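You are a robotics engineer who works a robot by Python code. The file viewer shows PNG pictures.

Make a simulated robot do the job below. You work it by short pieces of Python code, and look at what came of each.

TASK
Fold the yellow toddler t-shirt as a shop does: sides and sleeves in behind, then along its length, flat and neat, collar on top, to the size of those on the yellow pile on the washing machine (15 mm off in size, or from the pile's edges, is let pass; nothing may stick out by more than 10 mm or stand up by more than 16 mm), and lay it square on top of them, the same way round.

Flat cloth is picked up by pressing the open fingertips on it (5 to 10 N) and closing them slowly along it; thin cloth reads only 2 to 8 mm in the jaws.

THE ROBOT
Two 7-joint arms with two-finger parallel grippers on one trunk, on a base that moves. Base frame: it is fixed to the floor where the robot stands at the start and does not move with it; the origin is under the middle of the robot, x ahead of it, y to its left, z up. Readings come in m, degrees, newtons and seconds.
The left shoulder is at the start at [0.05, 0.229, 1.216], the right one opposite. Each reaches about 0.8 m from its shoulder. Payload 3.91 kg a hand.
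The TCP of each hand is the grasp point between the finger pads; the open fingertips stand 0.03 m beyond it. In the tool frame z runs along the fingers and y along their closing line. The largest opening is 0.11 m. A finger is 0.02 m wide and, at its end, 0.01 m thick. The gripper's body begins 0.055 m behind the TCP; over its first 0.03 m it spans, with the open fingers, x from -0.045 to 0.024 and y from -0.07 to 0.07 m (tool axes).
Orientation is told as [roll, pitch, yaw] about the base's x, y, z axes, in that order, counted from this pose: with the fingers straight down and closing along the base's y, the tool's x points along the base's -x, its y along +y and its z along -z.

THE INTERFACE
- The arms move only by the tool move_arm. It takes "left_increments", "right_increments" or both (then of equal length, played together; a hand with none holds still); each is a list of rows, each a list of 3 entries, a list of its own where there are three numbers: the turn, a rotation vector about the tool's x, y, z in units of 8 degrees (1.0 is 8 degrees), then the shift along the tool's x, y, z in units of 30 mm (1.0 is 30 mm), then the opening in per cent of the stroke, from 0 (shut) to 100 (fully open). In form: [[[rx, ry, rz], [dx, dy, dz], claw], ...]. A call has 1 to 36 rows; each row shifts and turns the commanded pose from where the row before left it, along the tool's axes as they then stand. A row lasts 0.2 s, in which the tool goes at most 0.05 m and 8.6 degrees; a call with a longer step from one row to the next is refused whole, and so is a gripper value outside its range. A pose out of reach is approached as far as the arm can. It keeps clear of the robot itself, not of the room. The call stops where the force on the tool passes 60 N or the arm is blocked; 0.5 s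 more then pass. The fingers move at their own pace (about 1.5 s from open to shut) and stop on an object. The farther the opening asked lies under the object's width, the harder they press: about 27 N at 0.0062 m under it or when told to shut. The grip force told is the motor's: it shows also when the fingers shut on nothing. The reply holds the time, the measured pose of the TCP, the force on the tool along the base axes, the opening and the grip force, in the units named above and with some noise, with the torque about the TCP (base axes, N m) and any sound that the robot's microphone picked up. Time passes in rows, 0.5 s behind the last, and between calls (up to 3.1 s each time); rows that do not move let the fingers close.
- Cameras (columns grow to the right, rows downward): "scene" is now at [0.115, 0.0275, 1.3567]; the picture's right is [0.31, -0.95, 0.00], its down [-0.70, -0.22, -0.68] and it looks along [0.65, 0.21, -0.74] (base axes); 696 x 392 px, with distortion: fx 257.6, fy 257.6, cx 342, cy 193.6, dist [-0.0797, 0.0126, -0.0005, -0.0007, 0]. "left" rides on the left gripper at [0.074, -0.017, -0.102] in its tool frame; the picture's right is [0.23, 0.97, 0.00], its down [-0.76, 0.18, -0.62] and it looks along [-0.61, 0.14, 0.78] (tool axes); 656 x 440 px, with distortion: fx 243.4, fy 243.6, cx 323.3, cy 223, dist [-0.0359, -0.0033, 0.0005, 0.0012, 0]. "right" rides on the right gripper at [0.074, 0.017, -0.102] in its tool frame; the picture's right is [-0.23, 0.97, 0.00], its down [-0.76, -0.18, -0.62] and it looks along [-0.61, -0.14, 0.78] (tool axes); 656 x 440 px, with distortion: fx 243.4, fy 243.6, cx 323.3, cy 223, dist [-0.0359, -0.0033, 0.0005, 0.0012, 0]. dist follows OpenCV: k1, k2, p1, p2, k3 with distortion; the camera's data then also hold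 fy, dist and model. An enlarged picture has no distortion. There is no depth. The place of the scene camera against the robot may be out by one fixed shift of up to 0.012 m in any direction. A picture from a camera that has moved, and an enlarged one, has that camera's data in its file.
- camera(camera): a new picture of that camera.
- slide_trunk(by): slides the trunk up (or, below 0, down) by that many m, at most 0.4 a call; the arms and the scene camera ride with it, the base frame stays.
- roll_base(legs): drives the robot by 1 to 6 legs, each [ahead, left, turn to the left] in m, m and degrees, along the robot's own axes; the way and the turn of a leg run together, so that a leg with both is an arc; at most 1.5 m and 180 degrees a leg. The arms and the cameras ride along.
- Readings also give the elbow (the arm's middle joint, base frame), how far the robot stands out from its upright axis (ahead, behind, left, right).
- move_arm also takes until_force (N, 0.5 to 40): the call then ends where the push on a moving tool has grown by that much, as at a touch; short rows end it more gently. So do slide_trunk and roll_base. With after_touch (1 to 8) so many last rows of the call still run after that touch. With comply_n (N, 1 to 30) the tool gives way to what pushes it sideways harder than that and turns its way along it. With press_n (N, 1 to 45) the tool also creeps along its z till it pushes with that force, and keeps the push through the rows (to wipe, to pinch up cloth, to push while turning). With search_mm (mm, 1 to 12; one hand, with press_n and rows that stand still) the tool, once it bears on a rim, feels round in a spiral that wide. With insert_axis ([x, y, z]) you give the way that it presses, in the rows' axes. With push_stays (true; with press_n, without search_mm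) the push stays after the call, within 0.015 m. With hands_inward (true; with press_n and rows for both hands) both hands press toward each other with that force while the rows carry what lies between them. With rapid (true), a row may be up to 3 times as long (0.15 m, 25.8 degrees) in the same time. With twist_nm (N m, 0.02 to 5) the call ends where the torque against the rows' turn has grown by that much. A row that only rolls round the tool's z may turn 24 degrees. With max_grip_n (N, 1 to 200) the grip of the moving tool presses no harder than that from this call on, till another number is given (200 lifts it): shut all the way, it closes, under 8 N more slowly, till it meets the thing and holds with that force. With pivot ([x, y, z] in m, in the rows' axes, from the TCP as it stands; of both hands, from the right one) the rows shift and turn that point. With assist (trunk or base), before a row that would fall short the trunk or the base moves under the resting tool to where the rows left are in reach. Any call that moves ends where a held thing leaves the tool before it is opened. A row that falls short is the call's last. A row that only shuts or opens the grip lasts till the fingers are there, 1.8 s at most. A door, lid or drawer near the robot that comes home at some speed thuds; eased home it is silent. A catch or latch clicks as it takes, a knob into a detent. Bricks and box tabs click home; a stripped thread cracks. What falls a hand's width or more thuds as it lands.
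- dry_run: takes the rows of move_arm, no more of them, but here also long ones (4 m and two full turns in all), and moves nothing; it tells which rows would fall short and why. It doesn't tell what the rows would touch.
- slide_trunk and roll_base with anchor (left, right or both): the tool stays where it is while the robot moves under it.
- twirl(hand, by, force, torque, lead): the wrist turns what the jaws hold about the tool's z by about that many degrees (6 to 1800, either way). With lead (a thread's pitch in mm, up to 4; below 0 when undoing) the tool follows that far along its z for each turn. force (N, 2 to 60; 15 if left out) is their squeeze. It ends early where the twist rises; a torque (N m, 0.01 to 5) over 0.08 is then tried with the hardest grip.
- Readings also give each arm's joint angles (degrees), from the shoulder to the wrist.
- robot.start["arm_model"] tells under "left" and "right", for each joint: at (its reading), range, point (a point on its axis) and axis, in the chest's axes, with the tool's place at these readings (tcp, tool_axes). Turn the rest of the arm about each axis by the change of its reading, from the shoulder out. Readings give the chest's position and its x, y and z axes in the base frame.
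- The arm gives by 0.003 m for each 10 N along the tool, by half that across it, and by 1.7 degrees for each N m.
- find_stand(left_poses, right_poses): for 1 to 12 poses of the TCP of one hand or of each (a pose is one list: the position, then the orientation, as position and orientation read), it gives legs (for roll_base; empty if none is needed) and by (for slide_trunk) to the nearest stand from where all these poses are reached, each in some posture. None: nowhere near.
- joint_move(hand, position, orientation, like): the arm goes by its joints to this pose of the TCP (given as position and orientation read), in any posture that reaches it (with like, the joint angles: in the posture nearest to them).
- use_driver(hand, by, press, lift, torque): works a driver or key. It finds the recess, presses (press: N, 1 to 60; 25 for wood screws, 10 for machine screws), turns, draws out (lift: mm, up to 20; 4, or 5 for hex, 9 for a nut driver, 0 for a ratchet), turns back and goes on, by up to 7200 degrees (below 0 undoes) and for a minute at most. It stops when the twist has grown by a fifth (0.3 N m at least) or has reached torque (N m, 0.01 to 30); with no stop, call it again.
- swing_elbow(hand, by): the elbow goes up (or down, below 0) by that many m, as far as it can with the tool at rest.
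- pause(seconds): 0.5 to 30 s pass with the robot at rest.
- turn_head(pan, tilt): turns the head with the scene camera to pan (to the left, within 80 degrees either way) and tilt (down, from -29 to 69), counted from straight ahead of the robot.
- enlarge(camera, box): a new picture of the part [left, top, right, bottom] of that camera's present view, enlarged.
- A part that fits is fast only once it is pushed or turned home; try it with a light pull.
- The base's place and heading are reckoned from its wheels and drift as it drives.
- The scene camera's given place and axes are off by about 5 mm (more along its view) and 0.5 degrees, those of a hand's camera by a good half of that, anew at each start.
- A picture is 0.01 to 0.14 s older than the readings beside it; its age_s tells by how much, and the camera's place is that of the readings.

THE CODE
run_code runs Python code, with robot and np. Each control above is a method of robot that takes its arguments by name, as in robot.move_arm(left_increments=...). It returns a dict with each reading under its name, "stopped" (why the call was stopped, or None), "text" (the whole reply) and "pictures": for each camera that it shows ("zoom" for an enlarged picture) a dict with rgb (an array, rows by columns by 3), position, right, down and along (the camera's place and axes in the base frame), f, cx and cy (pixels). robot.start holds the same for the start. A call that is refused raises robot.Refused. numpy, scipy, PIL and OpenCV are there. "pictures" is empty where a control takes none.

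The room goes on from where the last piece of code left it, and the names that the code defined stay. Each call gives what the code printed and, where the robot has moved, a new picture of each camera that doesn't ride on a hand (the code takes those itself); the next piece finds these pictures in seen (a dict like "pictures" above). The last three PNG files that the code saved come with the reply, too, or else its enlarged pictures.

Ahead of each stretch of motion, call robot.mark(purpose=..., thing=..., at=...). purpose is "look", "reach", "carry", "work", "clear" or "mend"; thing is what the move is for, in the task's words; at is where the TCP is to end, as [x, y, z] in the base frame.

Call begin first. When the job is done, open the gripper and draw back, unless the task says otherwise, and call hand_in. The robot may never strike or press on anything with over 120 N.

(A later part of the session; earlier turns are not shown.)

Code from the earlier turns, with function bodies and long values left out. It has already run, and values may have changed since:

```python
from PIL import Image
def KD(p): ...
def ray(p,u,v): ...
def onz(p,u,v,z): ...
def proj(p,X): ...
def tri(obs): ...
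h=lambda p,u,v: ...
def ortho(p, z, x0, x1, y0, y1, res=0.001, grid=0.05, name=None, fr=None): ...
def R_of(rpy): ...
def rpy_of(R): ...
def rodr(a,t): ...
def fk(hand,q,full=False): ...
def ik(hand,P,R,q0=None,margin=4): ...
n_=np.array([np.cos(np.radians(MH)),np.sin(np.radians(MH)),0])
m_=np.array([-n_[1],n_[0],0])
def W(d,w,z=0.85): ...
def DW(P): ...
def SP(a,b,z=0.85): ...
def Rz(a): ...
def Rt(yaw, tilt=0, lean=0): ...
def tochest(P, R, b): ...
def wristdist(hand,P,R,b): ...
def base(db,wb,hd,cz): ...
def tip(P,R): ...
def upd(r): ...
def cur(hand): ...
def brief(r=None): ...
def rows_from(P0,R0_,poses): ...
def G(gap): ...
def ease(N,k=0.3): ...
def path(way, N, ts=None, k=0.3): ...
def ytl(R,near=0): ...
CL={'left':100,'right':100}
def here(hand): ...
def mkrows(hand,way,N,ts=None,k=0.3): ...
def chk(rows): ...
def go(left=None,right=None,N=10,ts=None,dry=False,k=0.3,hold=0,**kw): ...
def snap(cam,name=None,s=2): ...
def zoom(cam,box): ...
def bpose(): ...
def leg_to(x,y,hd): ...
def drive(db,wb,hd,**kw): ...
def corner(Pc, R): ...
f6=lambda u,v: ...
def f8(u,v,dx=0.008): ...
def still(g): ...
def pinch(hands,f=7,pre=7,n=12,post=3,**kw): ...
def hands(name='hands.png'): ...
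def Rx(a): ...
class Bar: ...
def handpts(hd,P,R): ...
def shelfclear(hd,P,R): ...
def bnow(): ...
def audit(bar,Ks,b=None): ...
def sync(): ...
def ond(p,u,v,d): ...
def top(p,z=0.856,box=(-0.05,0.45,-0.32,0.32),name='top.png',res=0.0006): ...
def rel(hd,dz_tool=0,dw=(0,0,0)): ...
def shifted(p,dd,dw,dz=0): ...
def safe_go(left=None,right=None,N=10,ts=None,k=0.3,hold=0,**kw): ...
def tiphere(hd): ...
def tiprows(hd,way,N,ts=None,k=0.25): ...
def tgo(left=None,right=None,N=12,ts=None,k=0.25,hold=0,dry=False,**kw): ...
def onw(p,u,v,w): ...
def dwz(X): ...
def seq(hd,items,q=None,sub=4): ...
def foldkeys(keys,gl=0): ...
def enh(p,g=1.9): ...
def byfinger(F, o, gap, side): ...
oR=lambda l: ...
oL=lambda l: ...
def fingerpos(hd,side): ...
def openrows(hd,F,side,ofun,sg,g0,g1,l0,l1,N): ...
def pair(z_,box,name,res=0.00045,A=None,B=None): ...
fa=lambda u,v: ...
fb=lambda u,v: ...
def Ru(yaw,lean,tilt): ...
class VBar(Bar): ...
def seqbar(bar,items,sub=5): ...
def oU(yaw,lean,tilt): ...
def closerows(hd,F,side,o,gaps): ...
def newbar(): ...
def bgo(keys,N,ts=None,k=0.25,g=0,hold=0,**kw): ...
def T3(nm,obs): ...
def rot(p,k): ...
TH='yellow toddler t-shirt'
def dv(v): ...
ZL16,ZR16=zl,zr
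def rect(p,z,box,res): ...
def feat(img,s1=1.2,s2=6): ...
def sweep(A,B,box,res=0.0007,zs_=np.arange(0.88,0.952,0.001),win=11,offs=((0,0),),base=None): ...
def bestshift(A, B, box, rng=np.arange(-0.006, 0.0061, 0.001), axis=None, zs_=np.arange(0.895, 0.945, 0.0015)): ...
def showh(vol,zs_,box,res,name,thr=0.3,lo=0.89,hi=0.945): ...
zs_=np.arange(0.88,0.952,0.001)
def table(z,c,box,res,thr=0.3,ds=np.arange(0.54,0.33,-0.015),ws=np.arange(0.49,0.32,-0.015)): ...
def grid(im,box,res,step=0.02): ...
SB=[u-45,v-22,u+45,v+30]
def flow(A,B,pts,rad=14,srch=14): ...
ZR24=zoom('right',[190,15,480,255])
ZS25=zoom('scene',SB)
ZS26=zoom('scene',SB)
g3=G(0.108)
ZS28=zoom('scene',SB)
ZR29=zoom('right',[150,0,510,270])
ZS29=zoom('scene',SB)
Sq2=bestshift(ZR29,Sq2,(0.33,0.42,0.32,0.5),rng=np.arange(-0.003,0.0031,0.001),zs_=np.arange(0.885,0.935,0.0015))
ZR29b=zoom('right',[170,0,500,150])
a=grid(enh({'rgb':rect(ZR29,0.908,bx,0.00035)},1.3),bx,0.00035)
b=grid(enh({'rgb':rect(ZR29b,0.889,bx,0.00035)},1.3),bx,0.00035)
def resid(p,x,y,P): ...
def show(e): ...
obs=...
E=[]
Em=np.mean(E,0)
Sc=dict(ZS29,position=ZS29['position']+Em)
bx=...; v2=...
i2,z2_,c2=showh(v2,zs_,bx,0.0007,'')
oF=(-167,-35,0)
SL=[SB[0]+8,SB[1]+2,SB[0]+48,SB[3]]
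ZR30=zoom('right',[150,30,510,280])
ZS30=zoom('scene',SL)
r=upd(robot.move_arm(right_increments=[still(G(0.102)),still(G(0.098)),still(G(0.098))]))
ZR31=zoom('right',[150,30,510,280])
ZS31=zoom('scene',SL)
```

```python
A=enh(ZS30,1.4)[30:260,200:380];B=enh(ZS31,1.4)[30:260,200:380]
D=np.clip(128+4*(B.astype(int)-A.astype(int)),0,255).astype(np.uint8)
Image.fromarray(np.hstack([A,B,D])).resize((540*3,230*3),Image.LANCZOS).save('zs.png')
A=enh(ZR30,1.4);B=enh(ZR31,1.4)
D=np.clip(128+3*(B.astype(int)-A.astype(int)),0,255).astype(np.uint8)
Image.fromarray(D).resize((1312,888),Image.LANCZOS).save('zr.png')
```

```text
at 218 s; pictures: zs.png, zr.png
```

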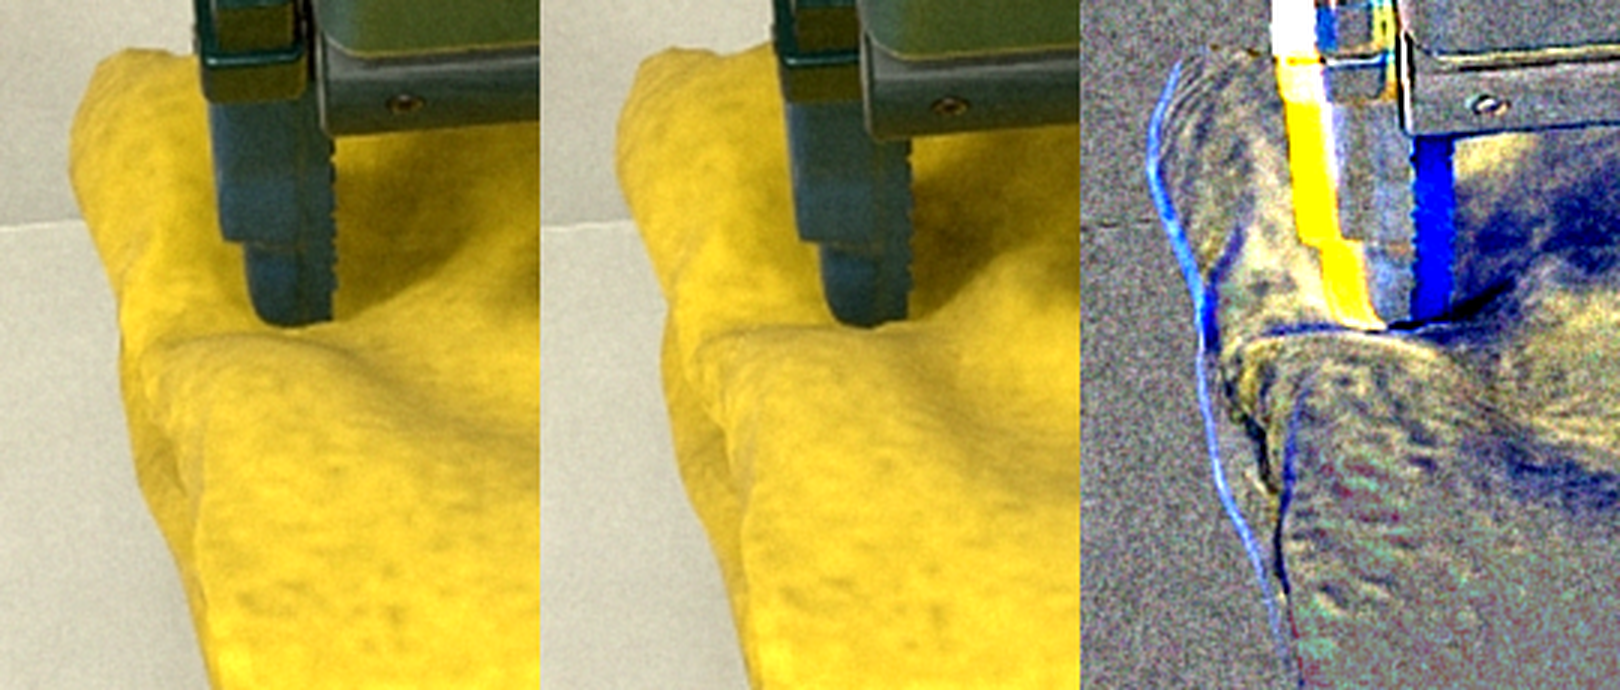

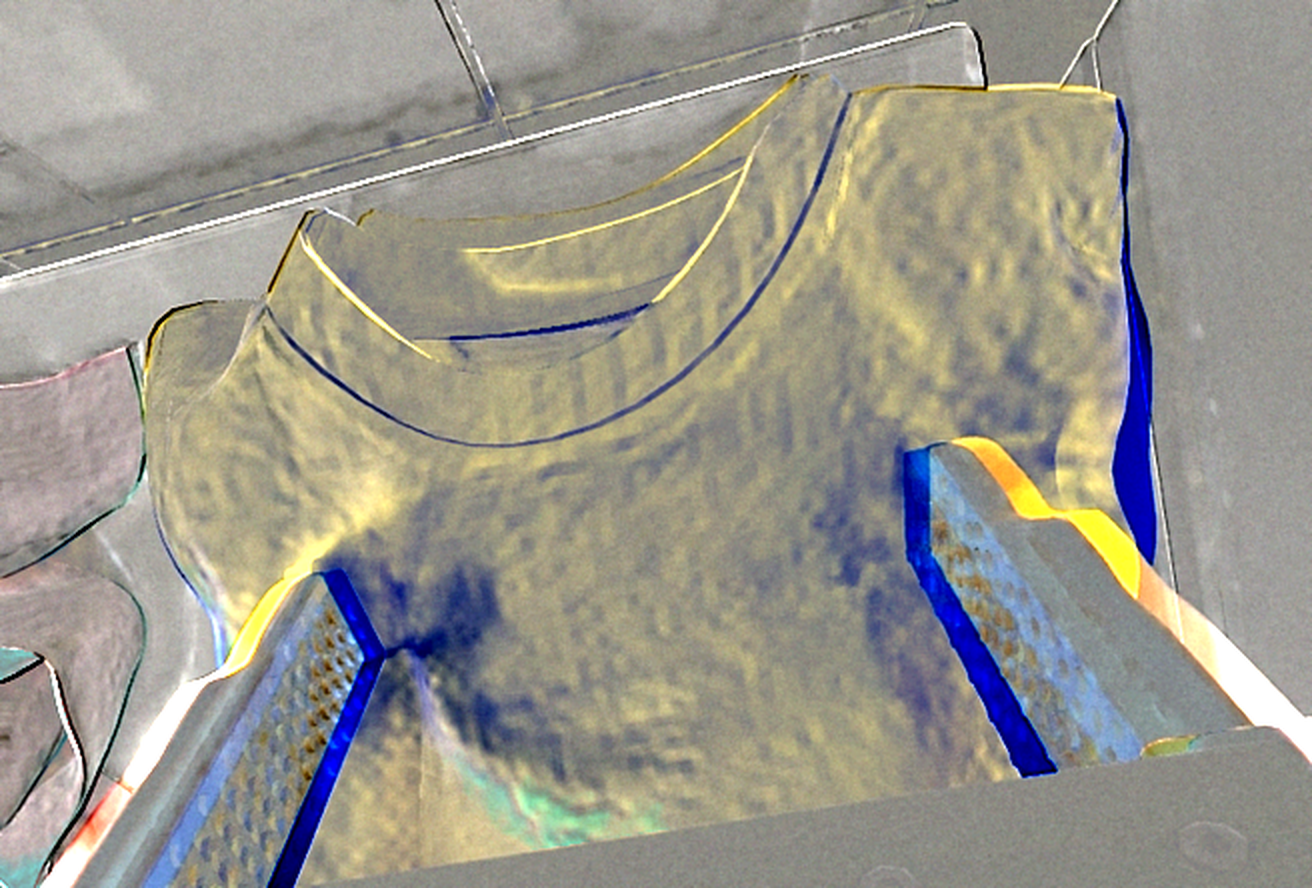

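```python
r=upd(robot.move_arm(right_increments=[still(G(0.103)),still(G(0.107))]));CL['right']=G(0.107);g3=G(0.107)
robot.mark(purpose='clear',thing=TH,at=list(W(0.25,0.412,1.0)))
r=tgo(right=[((0.456,0.412,0.94),oF,g3),((0.41,0.412,0.972),(-167,-40,0),g3)],N=6)
ZR32=zoom('right',[150,10,510,270])
r=tgo(right=[((0.268,0.412,0.978),(-167,-42,0),g3)],N=8)
ZR33=zoom('right',[200,40,470,200]);R33=snap('right');ZS33=zoom('scene',SB);print(dwz(ZR33['position']))
Image.fromarray(enh(ZR33,1.3)).resize((1312,888),Image.LANCZOS).save('zr.png')
Image.fromarray(ZS33['rgb']).resize((1392,780),Image.LANCZOS).save('zs.png')
```

```text
t 226.0 stopped None base [0.0049, 0.4894, 43.0] chest z 1.1636
  left [0.1547 0.8845 1.1388] dw [-0.1372  0.8563] rpy [10.0, -5.2, -14.9] F [0.1, 0.0, 0.4] gap 0.0183 gf 0.0 q [124.1, 51.8, -95.7, 121.1, 108.1, -94.2, 11.7]
  right [0.7698 0.57   0.9922] dw [0.3914 0.4115] rpy [-0.5, 39.4, -167.3] F [0.5, -0.3, 1.3] gap 0.1072 gf 0.1 q [78.5, 59.6, -77.6, 81.1, -128.0, 67.3, 57.0]
t 227.9 stopped None base [0.0049, 0.4894, 43.0] chest z 1.1636
  left [0.1547 0.8844 1.1388] dw [-0.1372  0.8562] rpy [10.0, -5.2, -14.9] F [0.1, 0.0, 0.3] gap 0.0183 gf 0.0 q [124.1, 51.8, -95.7, 121.1, 108.0, -94.2, 11.7]
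  right [0.63   0.5382 1.0005] dw [0.248 0.412] rpy [0.1, 41.9, -166.9] F [0.9, -0.4, 1.2] gap 0.1072 gf 0.0 q [74.4, 73.6, -76.6, 119.2, -135.4, 80.7, 78.1]
[0.2346 0.3952 0.2706]
at 228 s; pictures: scene, zr.png, zs.png
```

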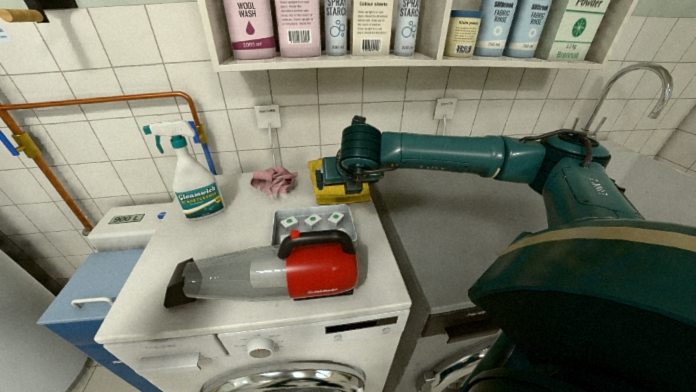

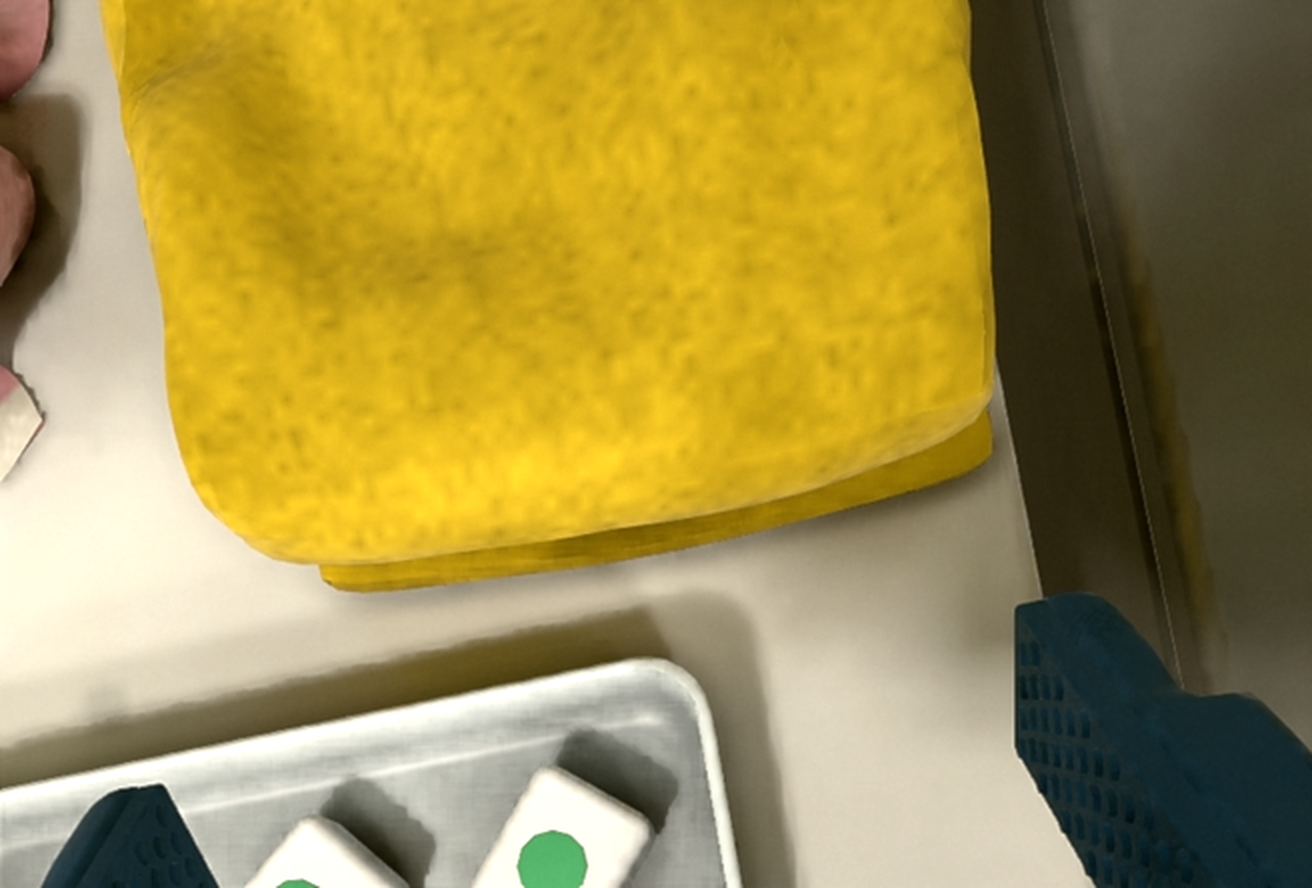

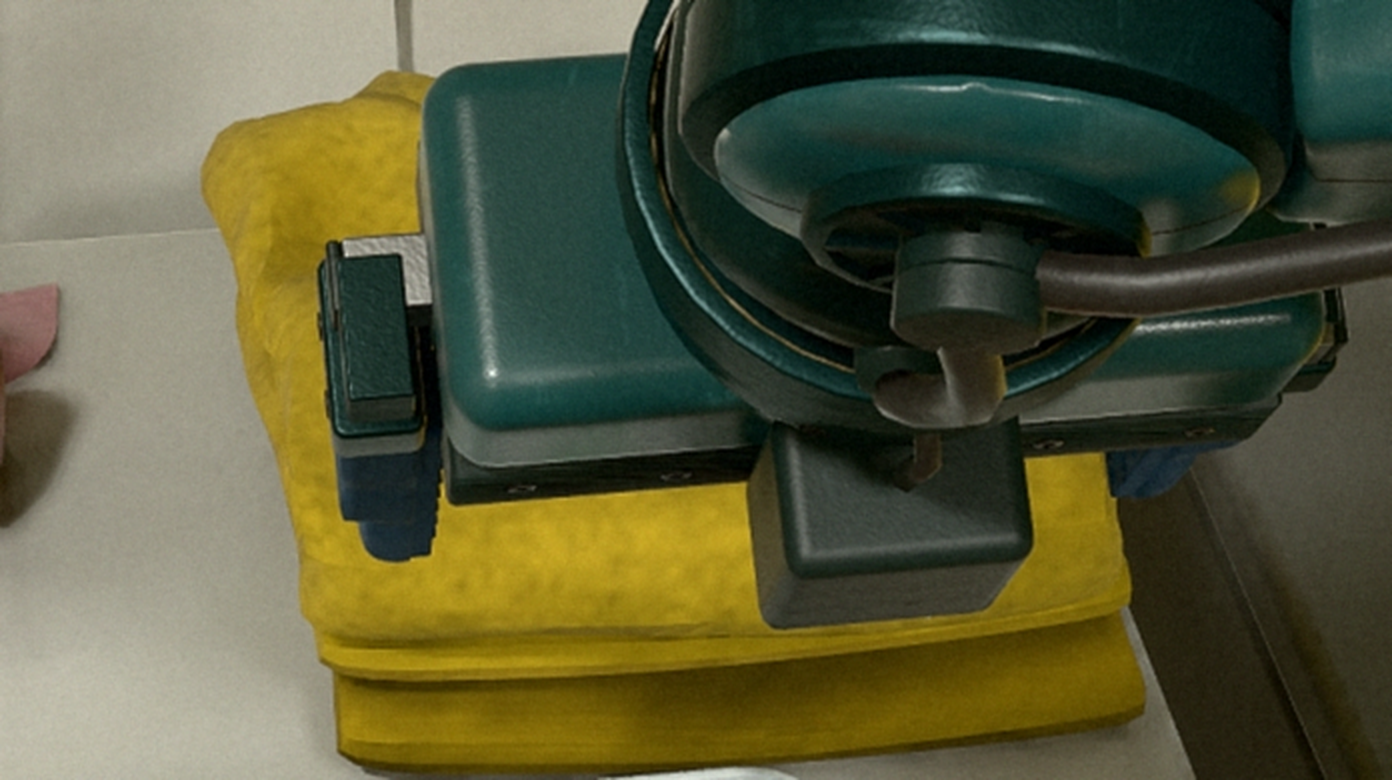

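```python
def mask(p):
    a=p['rgb'].astype(int);return (a[...,0]>a[...,2]*2.2+10)&(a[...,1]>a[...,2]*1.8+5)&(a[...,0]>40)
def line_dz(p,x,y):
    o,r=ray(p,x/2,y/2);return np.array([DW(o)[0],o[2]]),np.array([r@n_,r[2]])
def dat(p,x,y,z): return DW(onz(p,x/2,y/2,z))
Sc33=dict(ZS33,position=ZS33['position']+Em)
for nm,a,b in (('p1 NL',(330,585),(342,753)),('p1 NR',(988,462),(1142,713))):
    T3(nm,[h(ZR33,*a),h(Sc33,*b)])
for nm,(x,y) in {'p1 L':(360,591),'p1 ML':(520,576),'p1 M':(670,551),'p1 MR':(830,513),'p1 R':(975,469)}.items():
    print(nm,[dat(ZR33,x,y,z).round(4) for z in(0.855,0.862)])
for nm,(x,y) in {'n L':(260,550),'n ML':(400,561),'n M':(600,531),'n MR':(800,492),'n R':(960,432)}.items():
    print(nm,[dat(ZR33,x,y,z).round(4) for z in(0.895,0.902,0.909)])
def sil(p,z,ws,box=(0.31,0.40,0.30,0.52),res=0.0004):
    m=mask({'rgb':rect(p,z,box,res)});out=[]
    for w in ws:
        c=np.nonzero(m[:,int((box[3]-w)/res)])[0];out.append(round(box[1]-c.max()*res,4) if len(c) else None)
    return out
ws=[0.47,0.44,0.41,0.38,0.35]
for z in (0.895,0.902,0.909,0.916): print(z,'ZR32',sil(ZR32,z,ws),'ZR29',sil(ZR29,z,ws))
print(dwz(ZR32['position']))
bx=(0.31,0.57,0.30,0.52)
Image.fromarray(np.hstack([grid(enh({'rgb':rect(p,z,bx,0.00035)},1.3),bx,0.00035) for p,z in ((ZR32,0.912),(ZR33,0.86))])).save('rect.png')
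```

```text
p1 NL [0.3515 0.483 ] 0.8653 [0.0002, 0.0002]
p1 NR [0.3456 0.3254] 0.8623 [0.0008, 0.0008]
p1 L [array([0.3528, 0.479 ]), array([0.3497, 0.4769])]
p1 ML [array([0.3472, 0.438 ]), array([0.3443, 0.4369])]
p1 M [array([0.3448, 0.4006]), array([0.342 , 0.4004])]
p1 MR [array([0.3451, 0.3617]), array([0.3423, 0.3626])]
p1 R [array([0.3476, 0.3274]), array([0.3447, 0.3291])]
n L [array([0.3496, 0.4876]), array([0.3461, 0.4848]), array([0.3426, 0.482 ])]
n ML [array([0.3398, 0.4569]), array([0.3367, 0.455 ]), array([0.3335, 0.4531])]
n M [array([0.3362, 0.4133]), array([0.3331, 0.4128]), array([0.33  , 0.4122])]
n MR [array([0.3346, 0.3717]), array([0.3315, 0.3724]), array([0.3285, 0.3731])]
n R [array([0.3391, 0.3388]), array([0.3359, 0.3405]), array([0.3328, 0.3422])]
0.895 ZR32 [np.float64(0.3512), np.float64(0.35), np.float64(0.35), np.float64(0.35), np.float64(0.35)] ZR29 [np.float64(0.3236), np.float64(0.3136), np.float64(0.3116), np.float64(0.3284), np.float64(0.3296)]
0.902 ZR32 [np.float64(0.3524), np.float64(0.3512), np.float64(0.3512), np.float64(0.3508), np.float64(0.3508)] ZR29 [np.float64(0.3256), np.float64(0.316), np.float64(0.314), np.float64(0.3304), np.float64(0.3316)]
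0.909 ZR32 [np.float64(0.354), np.float64(0.352), np.float64(0.352), np.float64(0.352), np.float64(0.352)] ZR29 [np.float64(0.3276), np.float64(0.3184), np.float64(0.3164), np.float64(0.332), np.float64(0.3332)]
0.916 ZR32 [np.float64(0.3552), np.float64(0.3532), np.float64(0.3532), np.float64(0.3532), np.float64(0.3532)] ZR29 [np.float64(0.3292), np.float64(0.3204), np.float64(0.3188), np.float64(0.334), np.float64(0.3348)]
[0.3834 0.3934 0.2627]
at 228 s; pictures: rect.png
```

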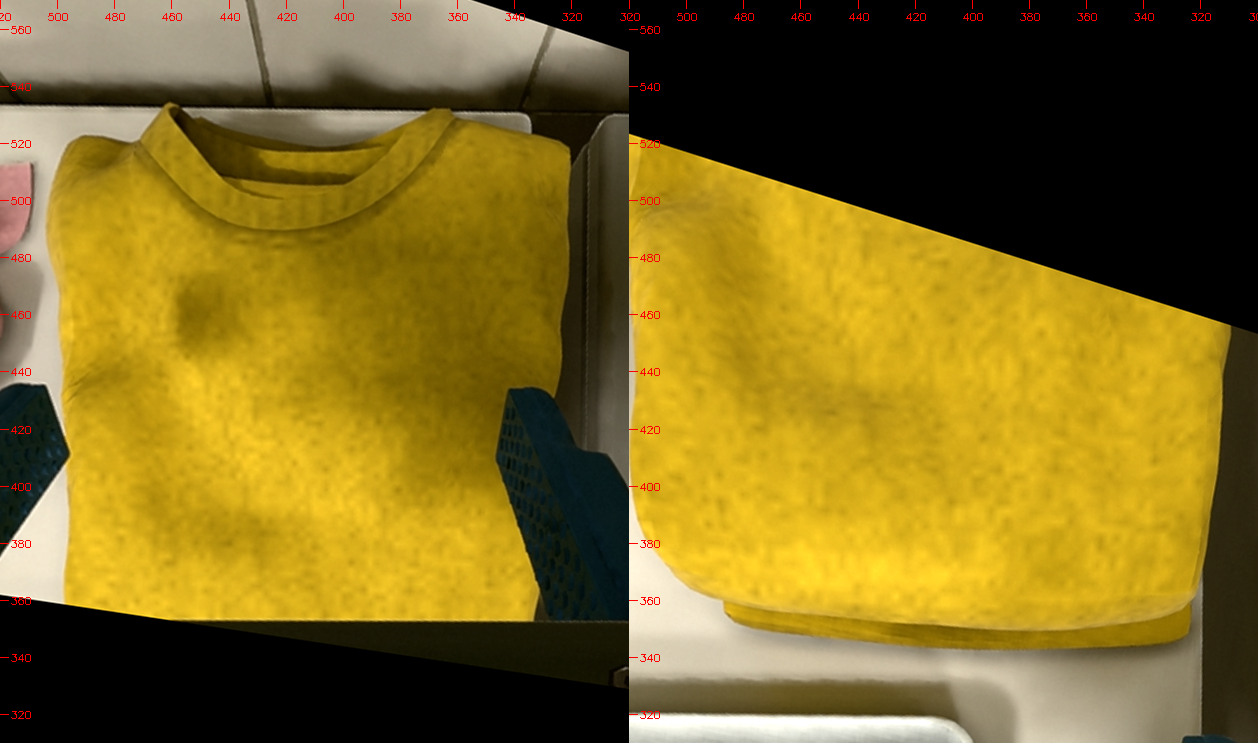

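```python
for nm,p,pts in (('R',ZR16,[(850,412),(740,372),(640,325),(545,290),(440,275),(330,215)]),('L',ZL16,[(450,305),(600,258),(720,205),(830,148),(905,150),(950,125)])):
    for x,y in pts: print(nm,(x,y),[dat(p,x,y,z).round(3) for z in(0.895,0.902,0.909)])
for o in((-167,-25,10),(-167,-25,-10)):
    R_=Rt(*o);print(o,'z',dv(R_[:,2]).round(2),'y',dv(R_[:,1]).round(2))
bb=(-0.372,0.505,30,1.1636)
seq('right',[('now',(0.268,0.412,0.978),(-167,-42,0),bb),('R',(0.455,0.335,0.905),(-167,-27,10),bb),('R2',(0.47,0.345,0.915),(-167,-27,10),bb),('Lup',(0.465,0.485,0.96),(-167,-38,-10),bb),('L',(0.465,0.485,0.905),(-167,-38,-10),bb),('L2',(0.478,0.475,0.915),(-167,-38,-10),bb)])
```

```text
R (850, 412) [array([0.356, 0.337]), array([0.353, 0.331]), array([0.35 , 0.325])]
R (740, 372) [array([0.382, 0.337]), array([0.378, 0.331]), array([0.373, 0.325])]
R (640, 325) [array([0.408, 0.335]), array([0.403, 0.329]), array([0.398, 0.323])]
R (545, 290) [array([0.436, 0.335]), array([0.43 , 0.329]), array([0.423, 0.323])]
R (440, 275) [array([0.472, 0.342]), array([0.465, 0.335]), array([0.457, 0.329])]
R (330, 215) [array([0.514, 0.336]), array([0.504, 0.33 ]), array([0.495, 0.324])]
L (450, 305) [array([0.36 , 0.483]), array([0.356, 0.488]), array([0.352, 0.494])]
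L (600, 258) [array([0.392, 0.484]), array([0.386, 0.49 ]), array([0.381, 0.495])]
L (720, 205) [array([0.421, 0.49 ]), array([0.415, 0.495]), array([0.408, 0.5  ])]
L (830, 148) [array([0.451, 0.497]), array([0.443, 0.502]), array([0.435, 0.507])]
L (905, 150) [array([0.476, 0.492]), array([0.467, 0.497]), array([0.459, 0.503])]
L (950, 125) [array([0.49 , 0.496]), array([0.481, 0.501]), array([0.472, 0.506])]
(-167, -25, 10) z [ 0.42 -0.17 -0.89] y [-0.07 -0.98  0.16]
(-167, -25, -10) z [ 0.42  0.17 -0.89] y [ 0.07 -0.98 -0.16]
now     r [  74.   74.  -77.  119. -135.   80.   78.] e0 wd 0.345
R       r [  77.   48.  -77.   47. -121.   68.   35.] e0 wd 0.576
R2      r [  80.   43.  -77.   37. -121.   68.   31.] e0 wd 0.591
Lup     r [  78.   44.  -72.   55. -120.   57.   41.] e0 wd 0.559
L       r [  73.   43.  -73.   53. -121.   51.   42.] e0 wd 0.565
L2      r [  74.   42.  -72.   48. -118.   51.   37.] e0 wd 0.574
at 228 s; pictures: none, as the robot has not moved
```

```python
oR=(-163,-27,-10);FRt=np.array([0.452,0.357,0.905])
robot.mark(purpose='reach',thing=TH,at=list(W(0.44,0.33,0.932)))
up=np.array([0,0,1.])
w1=byfinger(FRt+0.038*up,oR,0.038,-1)
r=tgo(right=[((0.40,0.36,0.972),(-164,-32,-7),G(0.06)),w1],N=12)
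ZR34=zoom('right',[200,50,480,260])
r=tgo(right=[byfinger(FRt-0.004*up,oR,0.038,-1)],N=9,k=0.05,until_force=3.5)
print(fingerpos('right',-1),fingerpos('right',1))
ZR35=zoom('right',[200,50,480,260]);ZS35=zoom('scene',SB)
Image.fromarray(np.hstack([enh(ZR34,1.4),enh(ZR35,1.4)])).save('zr.png')
Image.fromarray(ZS35['rgb']).resize((1392,780),Image.LANCZOS).save('zs.png')
```

```text
t 231.0 stopped None base [0.0049, 0.4894, 43.0] chest z 1.1642
  left [0.1547 0.8845 1.1388] dw [-0.1372  0.8563] rpy [10.0, -5.2, -14.9] F [0.0, 0.0, 0.3] gap 0.0183 gf 0.1 q [124.0, 51.8, -95.8, 121.2, 108.0, -94.1, 11.7]
  right [0.8386 0.4991 0.9658] dw [0.4425 0.3269] rpy [-9.9, 27.0, -163.1] F [-0.3, -0.3, 0.8] gap 0.0368 gf 0.0 q [77.4, 56.7, -71.5, 48.1, -97.8, 62.7, 13.2]
t 233.3 stopped stopped in row 9 (right hand): the force on the tool changed by as much as was asked; the commanded pose now lies on the row's line, as far along as the tool got base [0.0049, 0.4894, 43.0] chest z 1.1642
  left [0.1542 0.8845 1.1387] dw [-0.1377  0.8564] rpy [10.0, -5.2, -14.9] F [-0.3, -0.2, 0.3] gap 0.0183 gf 0.0 q [124.0, 51.9, -95.8, 121.2, 108.0, -94.1, 11.7]
  right [0.8388 0.4999 0.9341] dw [0.4429 0.3277] rpy [-10.1, 27.1, -163.2] F [1.1, -0.6, 3.5] gap 0.037 gf 0.3 q [73.8, 55.7, -71.3, 46.4, -96.9, 58.9, 12.2]
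[0.4525 0.3568 0.9115] [0.4593 0.3109 0.9041]
at 233 s; pictures: scene, zr.png, zs.png
```

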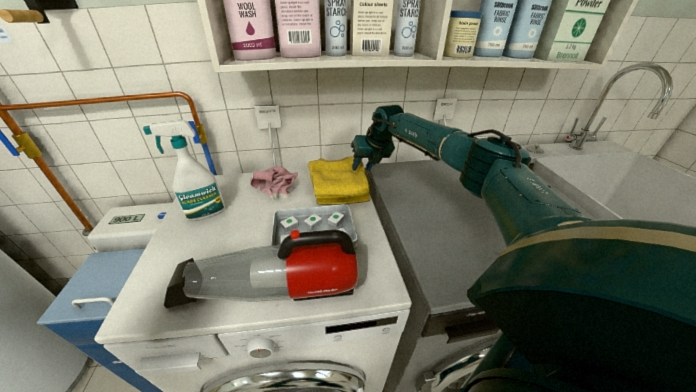

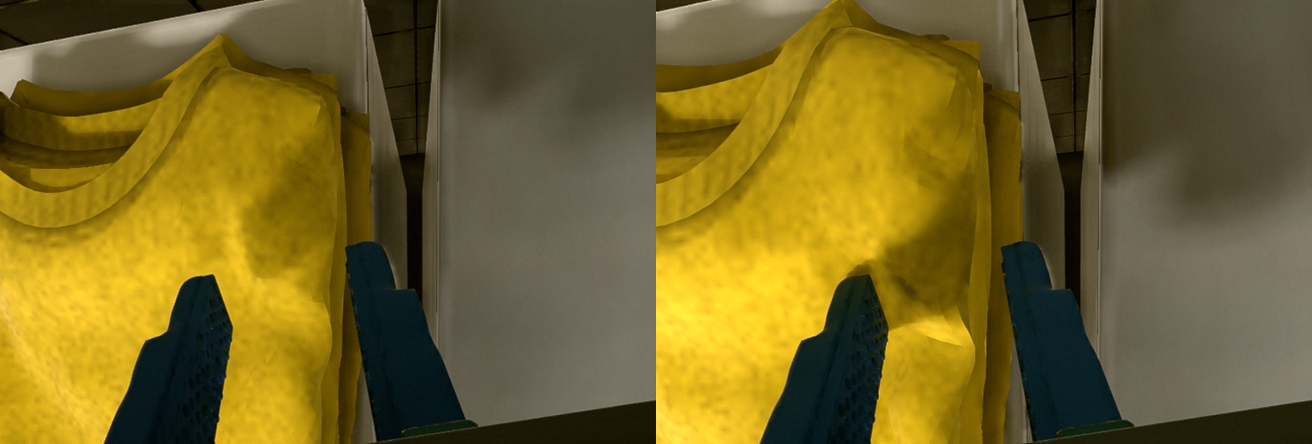

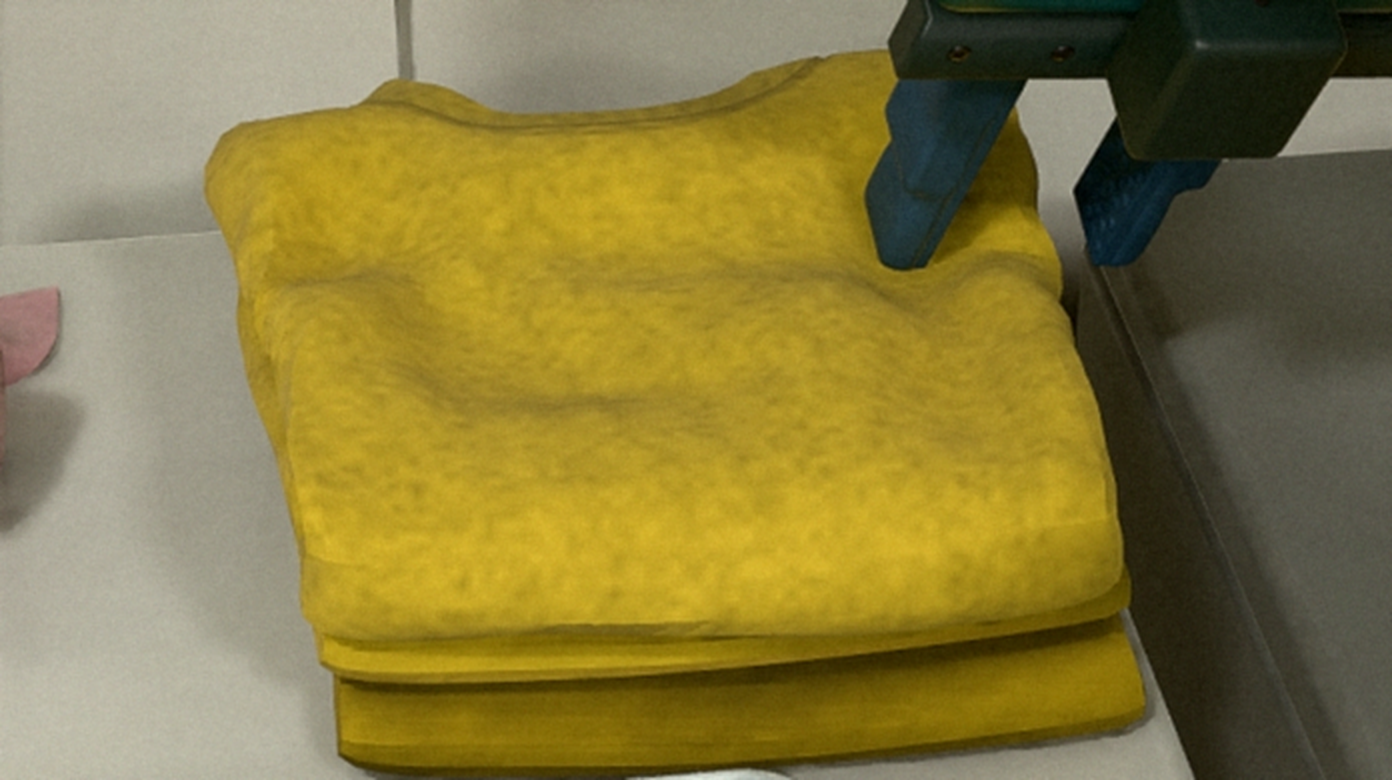

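```python
robot.mark(purpose='work',thing=TH,at=list(W(0.455,0.342,0.94)))
FRt=fingerpos('right',-1)
r=upd(robot.move_arm(right_increments=closerows('right',FRt,-1,oR,[0.033,0.029,0.025,0.021])+[still(G(0.021))]));CL['right']=G(0.021);brief(r)
ZR36=zoom('right',[200,50,480,260]);ZS36=zoom('scene',SB)
PP={'p2L':(325,662,0.885),'p2R':(1128,606,0.88),'p1L':(340,745,0.86),'p1R':(1140,710,0.857),'noseL':(320,622,0.9),'noseM':(780,628,0.9),'noseR':(1105,585,0.9),'topM':(700,500,0.925),'farL':(225,132,0.915)}
flow(ZS35,ZS36,PP)
Image.fromarray(np.hstack([enh(ZR35,1.4),enh(ZR36,1.4)])).save('zr.png')
Image.fromarray(ZS36['rgb']).resize((1392,780),Image.LANCZOS).save('zs.png')
```

```text
t 234.4 stopped None base [0.0049, 0.4894, 43.0] chest z 1.1642
  left [0.1545 0.8844 1.1388] dw [-0.1374  0.8563] rpy [10.0, -5.2, -14.9] F [-0.3, -0.2, 0.3] gap 0.0183 gf 0.0 q [124.0, 51.9, -95.8, 121.2, 108.0, -94.1, 11.7]
  right [0.8361 0.5068 0.9352] dw [0.4418 0.335 ] rpy [-10.1, 27.3, -162.8] F [0.7, -0.7, 3.7] gap 0.0185 gf 0.6 q [73.9, 55.5, -71.4, 47.3, -97.2, 58.8, 12.8]
p2L (np.int64(0), np.int64(0)) 0.98 [-0.1 -0.2]
p2R (np.int64(0), np.int64(0)) 0.98 [-0.1 -0.1]
p1L (np.int64(0), np.int64(0)) 0.99 [-0.1 -0.2]
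p1R (np.int64(0), np.int64(0)) 0.99 [-0.1 -0.1]
noseL (np.int64(0), np.int64(0)) 0.92 [-0.1 -0.2]
noseM (np.int64(-2), np.int64(0)) 0.99 [-0.1  0.2]
noseR (np.int64(0), np.int64(0)) 0.98 [-0.1 -0.1]
topM (np.int64(0), np.int64(0)) 0.85 [-0.1 -0.2]
farL (np.int64(4), np.int64(-2)) 0.98 [ 0.6 -1.1]
at 235 s; pictures: scene, zr.png, zs.png
```

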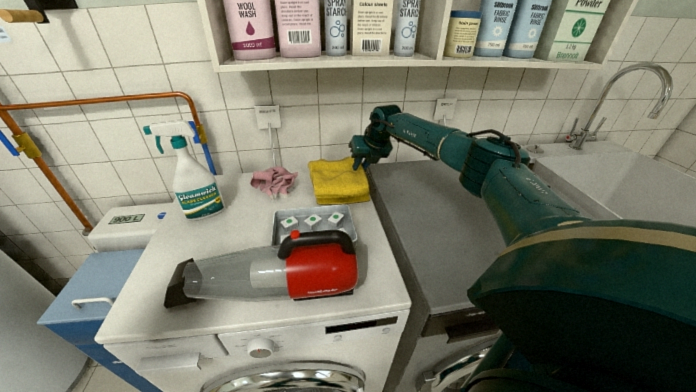

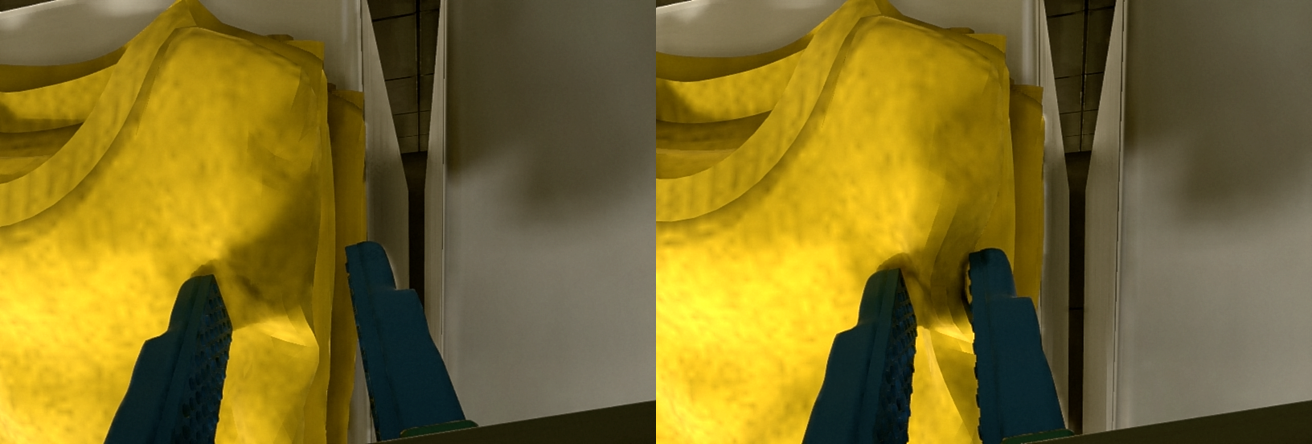

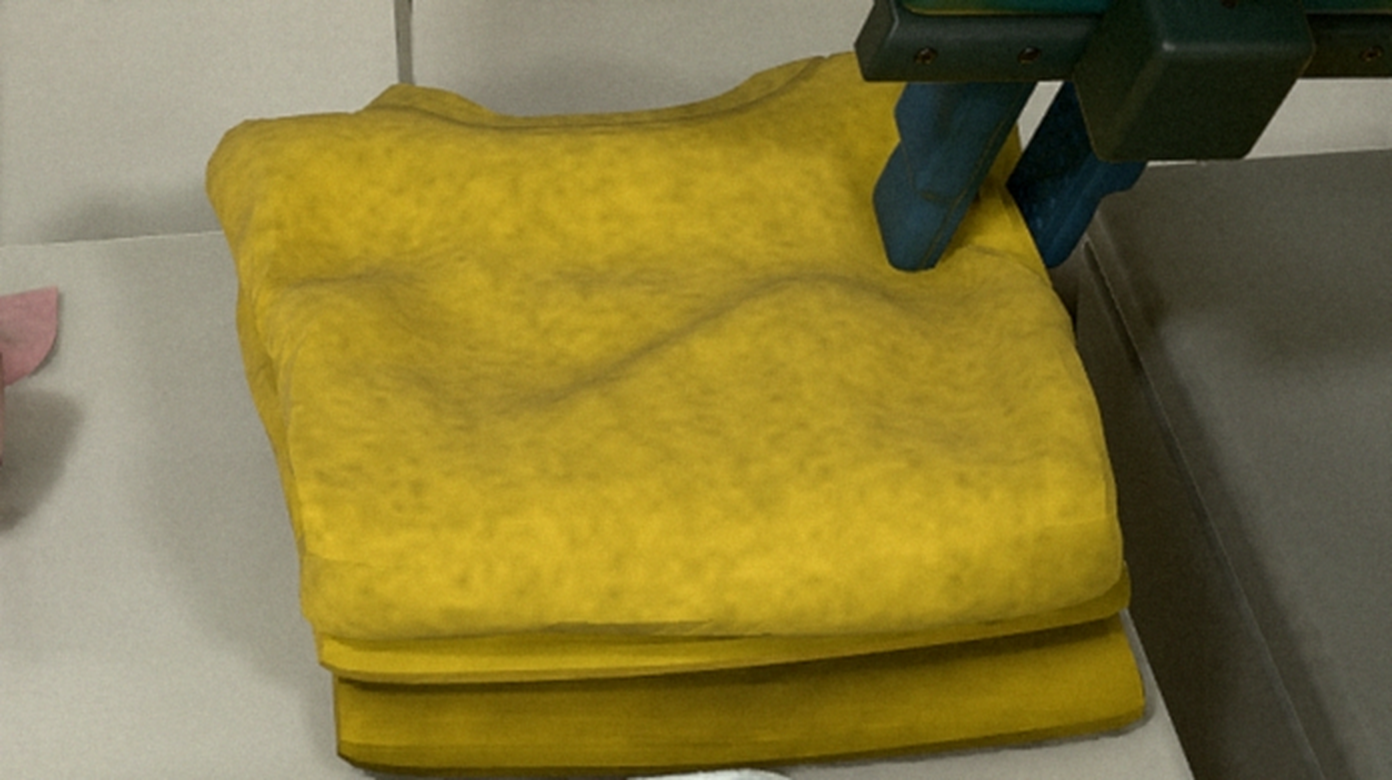

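```python
FRt=fingerpos('right',-1);ps=[]
for g_,ln in ((0.0145,-13),(0.0105,-16),(0.0065,-17)):
    T,o_,c=byfinger(FRt,(-163,-27,ln),g_,-1);R_=Rt(*o_);ps.append((W(*T)-0.03*R_[:,2],R_,c))
r=upd(robot.move_arm(right_increments=rows_from(*cur('right'),ps)+[still(G(0.0065))]));CL['right']=G(0.0065);sync();brief(r)
ZR37=zoom('right',[230,80,450,240]);ZS37=zoom('scene',SB)
flow(ZS35,ZS37,PP)
Image.fromarray(enh(ZR37,1.5)).resize((1312,888),Image.LANCZOS).save('zr.png')
Image.fromarray(ZS37['rgb']).resize((1392,780),Image.LANCZOS).save('zs.png')
```

```text
t 236.5 stopped None base [0.0049, 0.4894, 43.0] chest z 1.1642
  left [0.1544 0.8843 1.1389] dw [-0.1375  0.8562] rpy [10.0, -5.2, -14.9] F [-0.3, -0.2, 0.5] gap 0.0183 gf 0.0 q [124.0, 51.9, -95.8, 121.2, 108.0, -94.1, 11.7]
  right [0.8358 0.5092 0.9349] dw [0.442  0.3374] rpy [-17.1, 26.7, -163.2] F [1.1, -1.2, 4.2] gap 0.0066 gf 1.0 q [72.3, 54.9, -67.5, 42.9, -89.5, 59.2, 4.5]
p2L (np.int64(0), np.int64(0)) 0.97 [ 0.2 -0.1]
p2R (np.int64(0), np.int64(0)) 0.97 [ 0.1 -0.1]
p1L (np.int64(0), np.int64(0)) 0.98 [ 0.2 -0.1]
p1R (np.int64(0), np.int64(0)) 0.98 [ 0.1 -0.1]
noseL (np.int64(-2), np.int64(-2)) 0.93 [0.8 0.2]
noseM (np.int64(-2), np.int64(0)) 0.98 [0.2 0.2]
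noseR (np.int64(0), np.int64(-2)) 0.98 [ 0.8 -0.3]
topM (np.int64(0), np.int64(2)) 0.84 [-0.5 -0.1]
farL (np.int64(6), np.int64(-4)) 0.98 [ 1.7 -1.5]
at 237 s; pictures: scene, zr.png, zs.png
```

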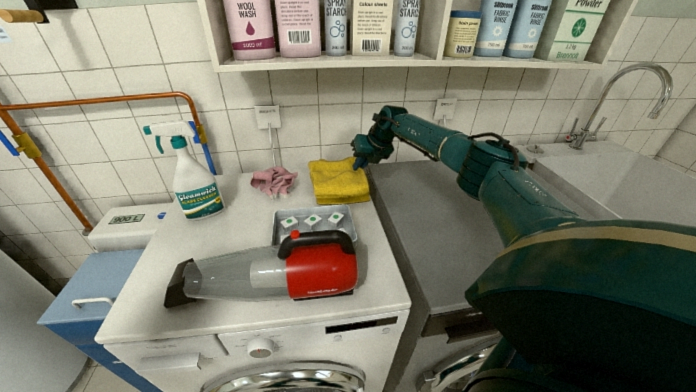

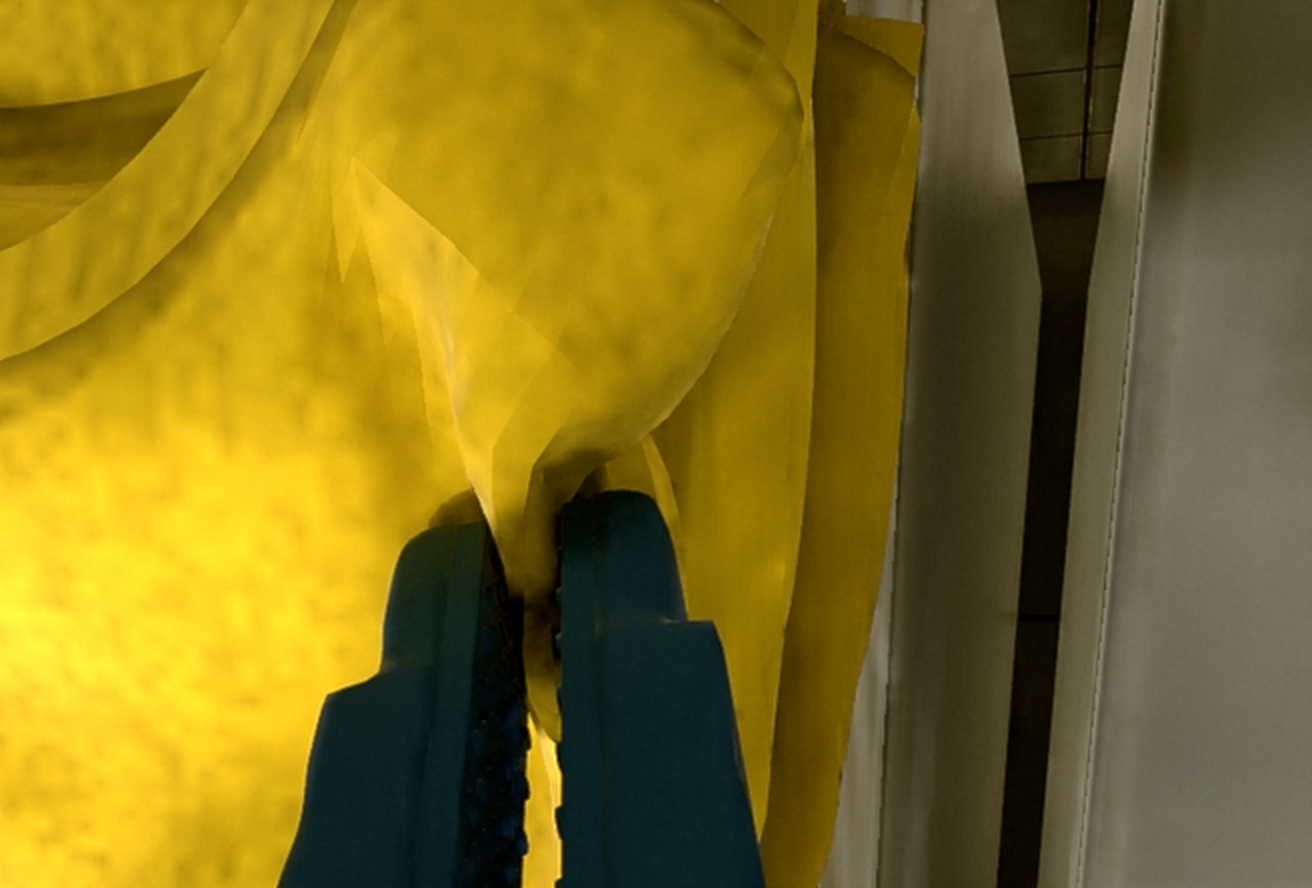

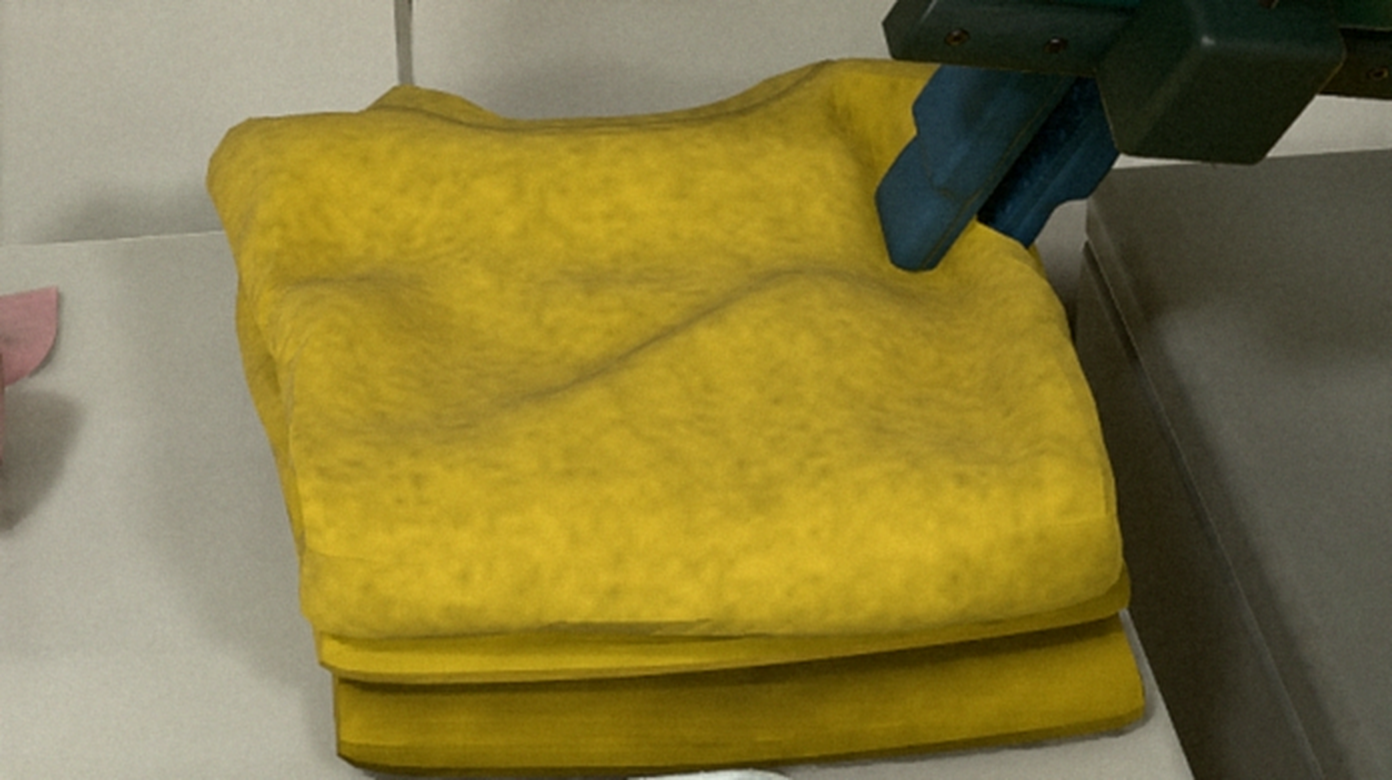

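```python
robot.mark(purpose='mend',thing=TH,at=list(W(0.442,0.335,0.935)))
def frows(F,side,steps):
    ps=[]
    for g_,o,dz in steps:
        T,o_,c=byfinger(F+dz*up,o,g_,side);R_=Rt(*o_);ps.append((W(*T)-0.03*R_[:,2],R_,c))
    return rows_from(*cur('right'),ps)
st=[(0.012,(-164,-27,-16),0),(0.018,(-165,-27,-15),0),(0.024,(-167,-27,-15),0),(0.030,(-169,-27,-16),0),(0.034,(-171,-27,-19),0),(0.034,(-173,-27,-22),0)]
r=upd(robot.move_arm(right_increments=frows(FRt,-1,st)));CL['right']=G(0.034);sync();brief(r)
print(fingerpos('right',-1),fingerpos('right',1))
ZR38=zoom('right',[230,80,450,240]);ZS38=zoom('scene',SB)
flow(ZS35,ZS38,PP)
Image.fromarray(enh(ZR38,1.5)).resize((1312,888),Image.LANCZOS).save('zr.png')
Image.fromarray(ZS38['rgb']).resize((1392,780),Image.LANCZOS).save('zs.png')
```

```text
t 238.2 stopped None base [0.0049, 0.4894, 43.0] chest z 1.1643
  left [0.1543 0.8845 1.1389] dw [-0.1376  0.8564] rpy [10.0, -5.2, -14.9] F [-0.3, -0.2, 0.5] gap 0.0183 gf 0.1 q [124.0, 51.9, -95.8, 121.2, 108.0, -94.1, 11.7]
  right [0.8373 0.4971 0.9299] dw [0.4408 0.3253] rpy [-21.8, 26.9, -172.7] F [-0.2, 0.2, 4.2] gap 0.0344 gf 0.7 q [69.2, 58.2, -66.7, 47.2, -88.8, 54.7, 13.0]
[0.4528 0.356  0.9124] [0.4561 0.3142 0.8977]
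p2L (np.int64(0), np.int64(0)) 0.99 [0.1 0.1]
p2R (np.int64(0), np.int64(0)) 0.98 [0.1 0.1]
p1L (np.int64(0), np.int64(0)) 0.99 [0.1 0.1]
p1R (np.int64(0), np.int64(0)) 0.99 [0.1 0.1]
noseL (np.int64(0), np.int64(0)) 0.94 [0.1 0.1]
noseM (np.int64(0), np.int64(0)) 0.99 [0.1 0.1]
noseR (np.int64(0), np.int64(0)) 0.98 [0.1 0.1]
topM (np.int64(0), np.int64(2)) 0.83 [-0.6  0.1]
farL (np.int64(4), np.int64(-2)) 0.98 [ 0.8 -0.8]
at 238 s; pictures: scene, zr.png, zs.png
```

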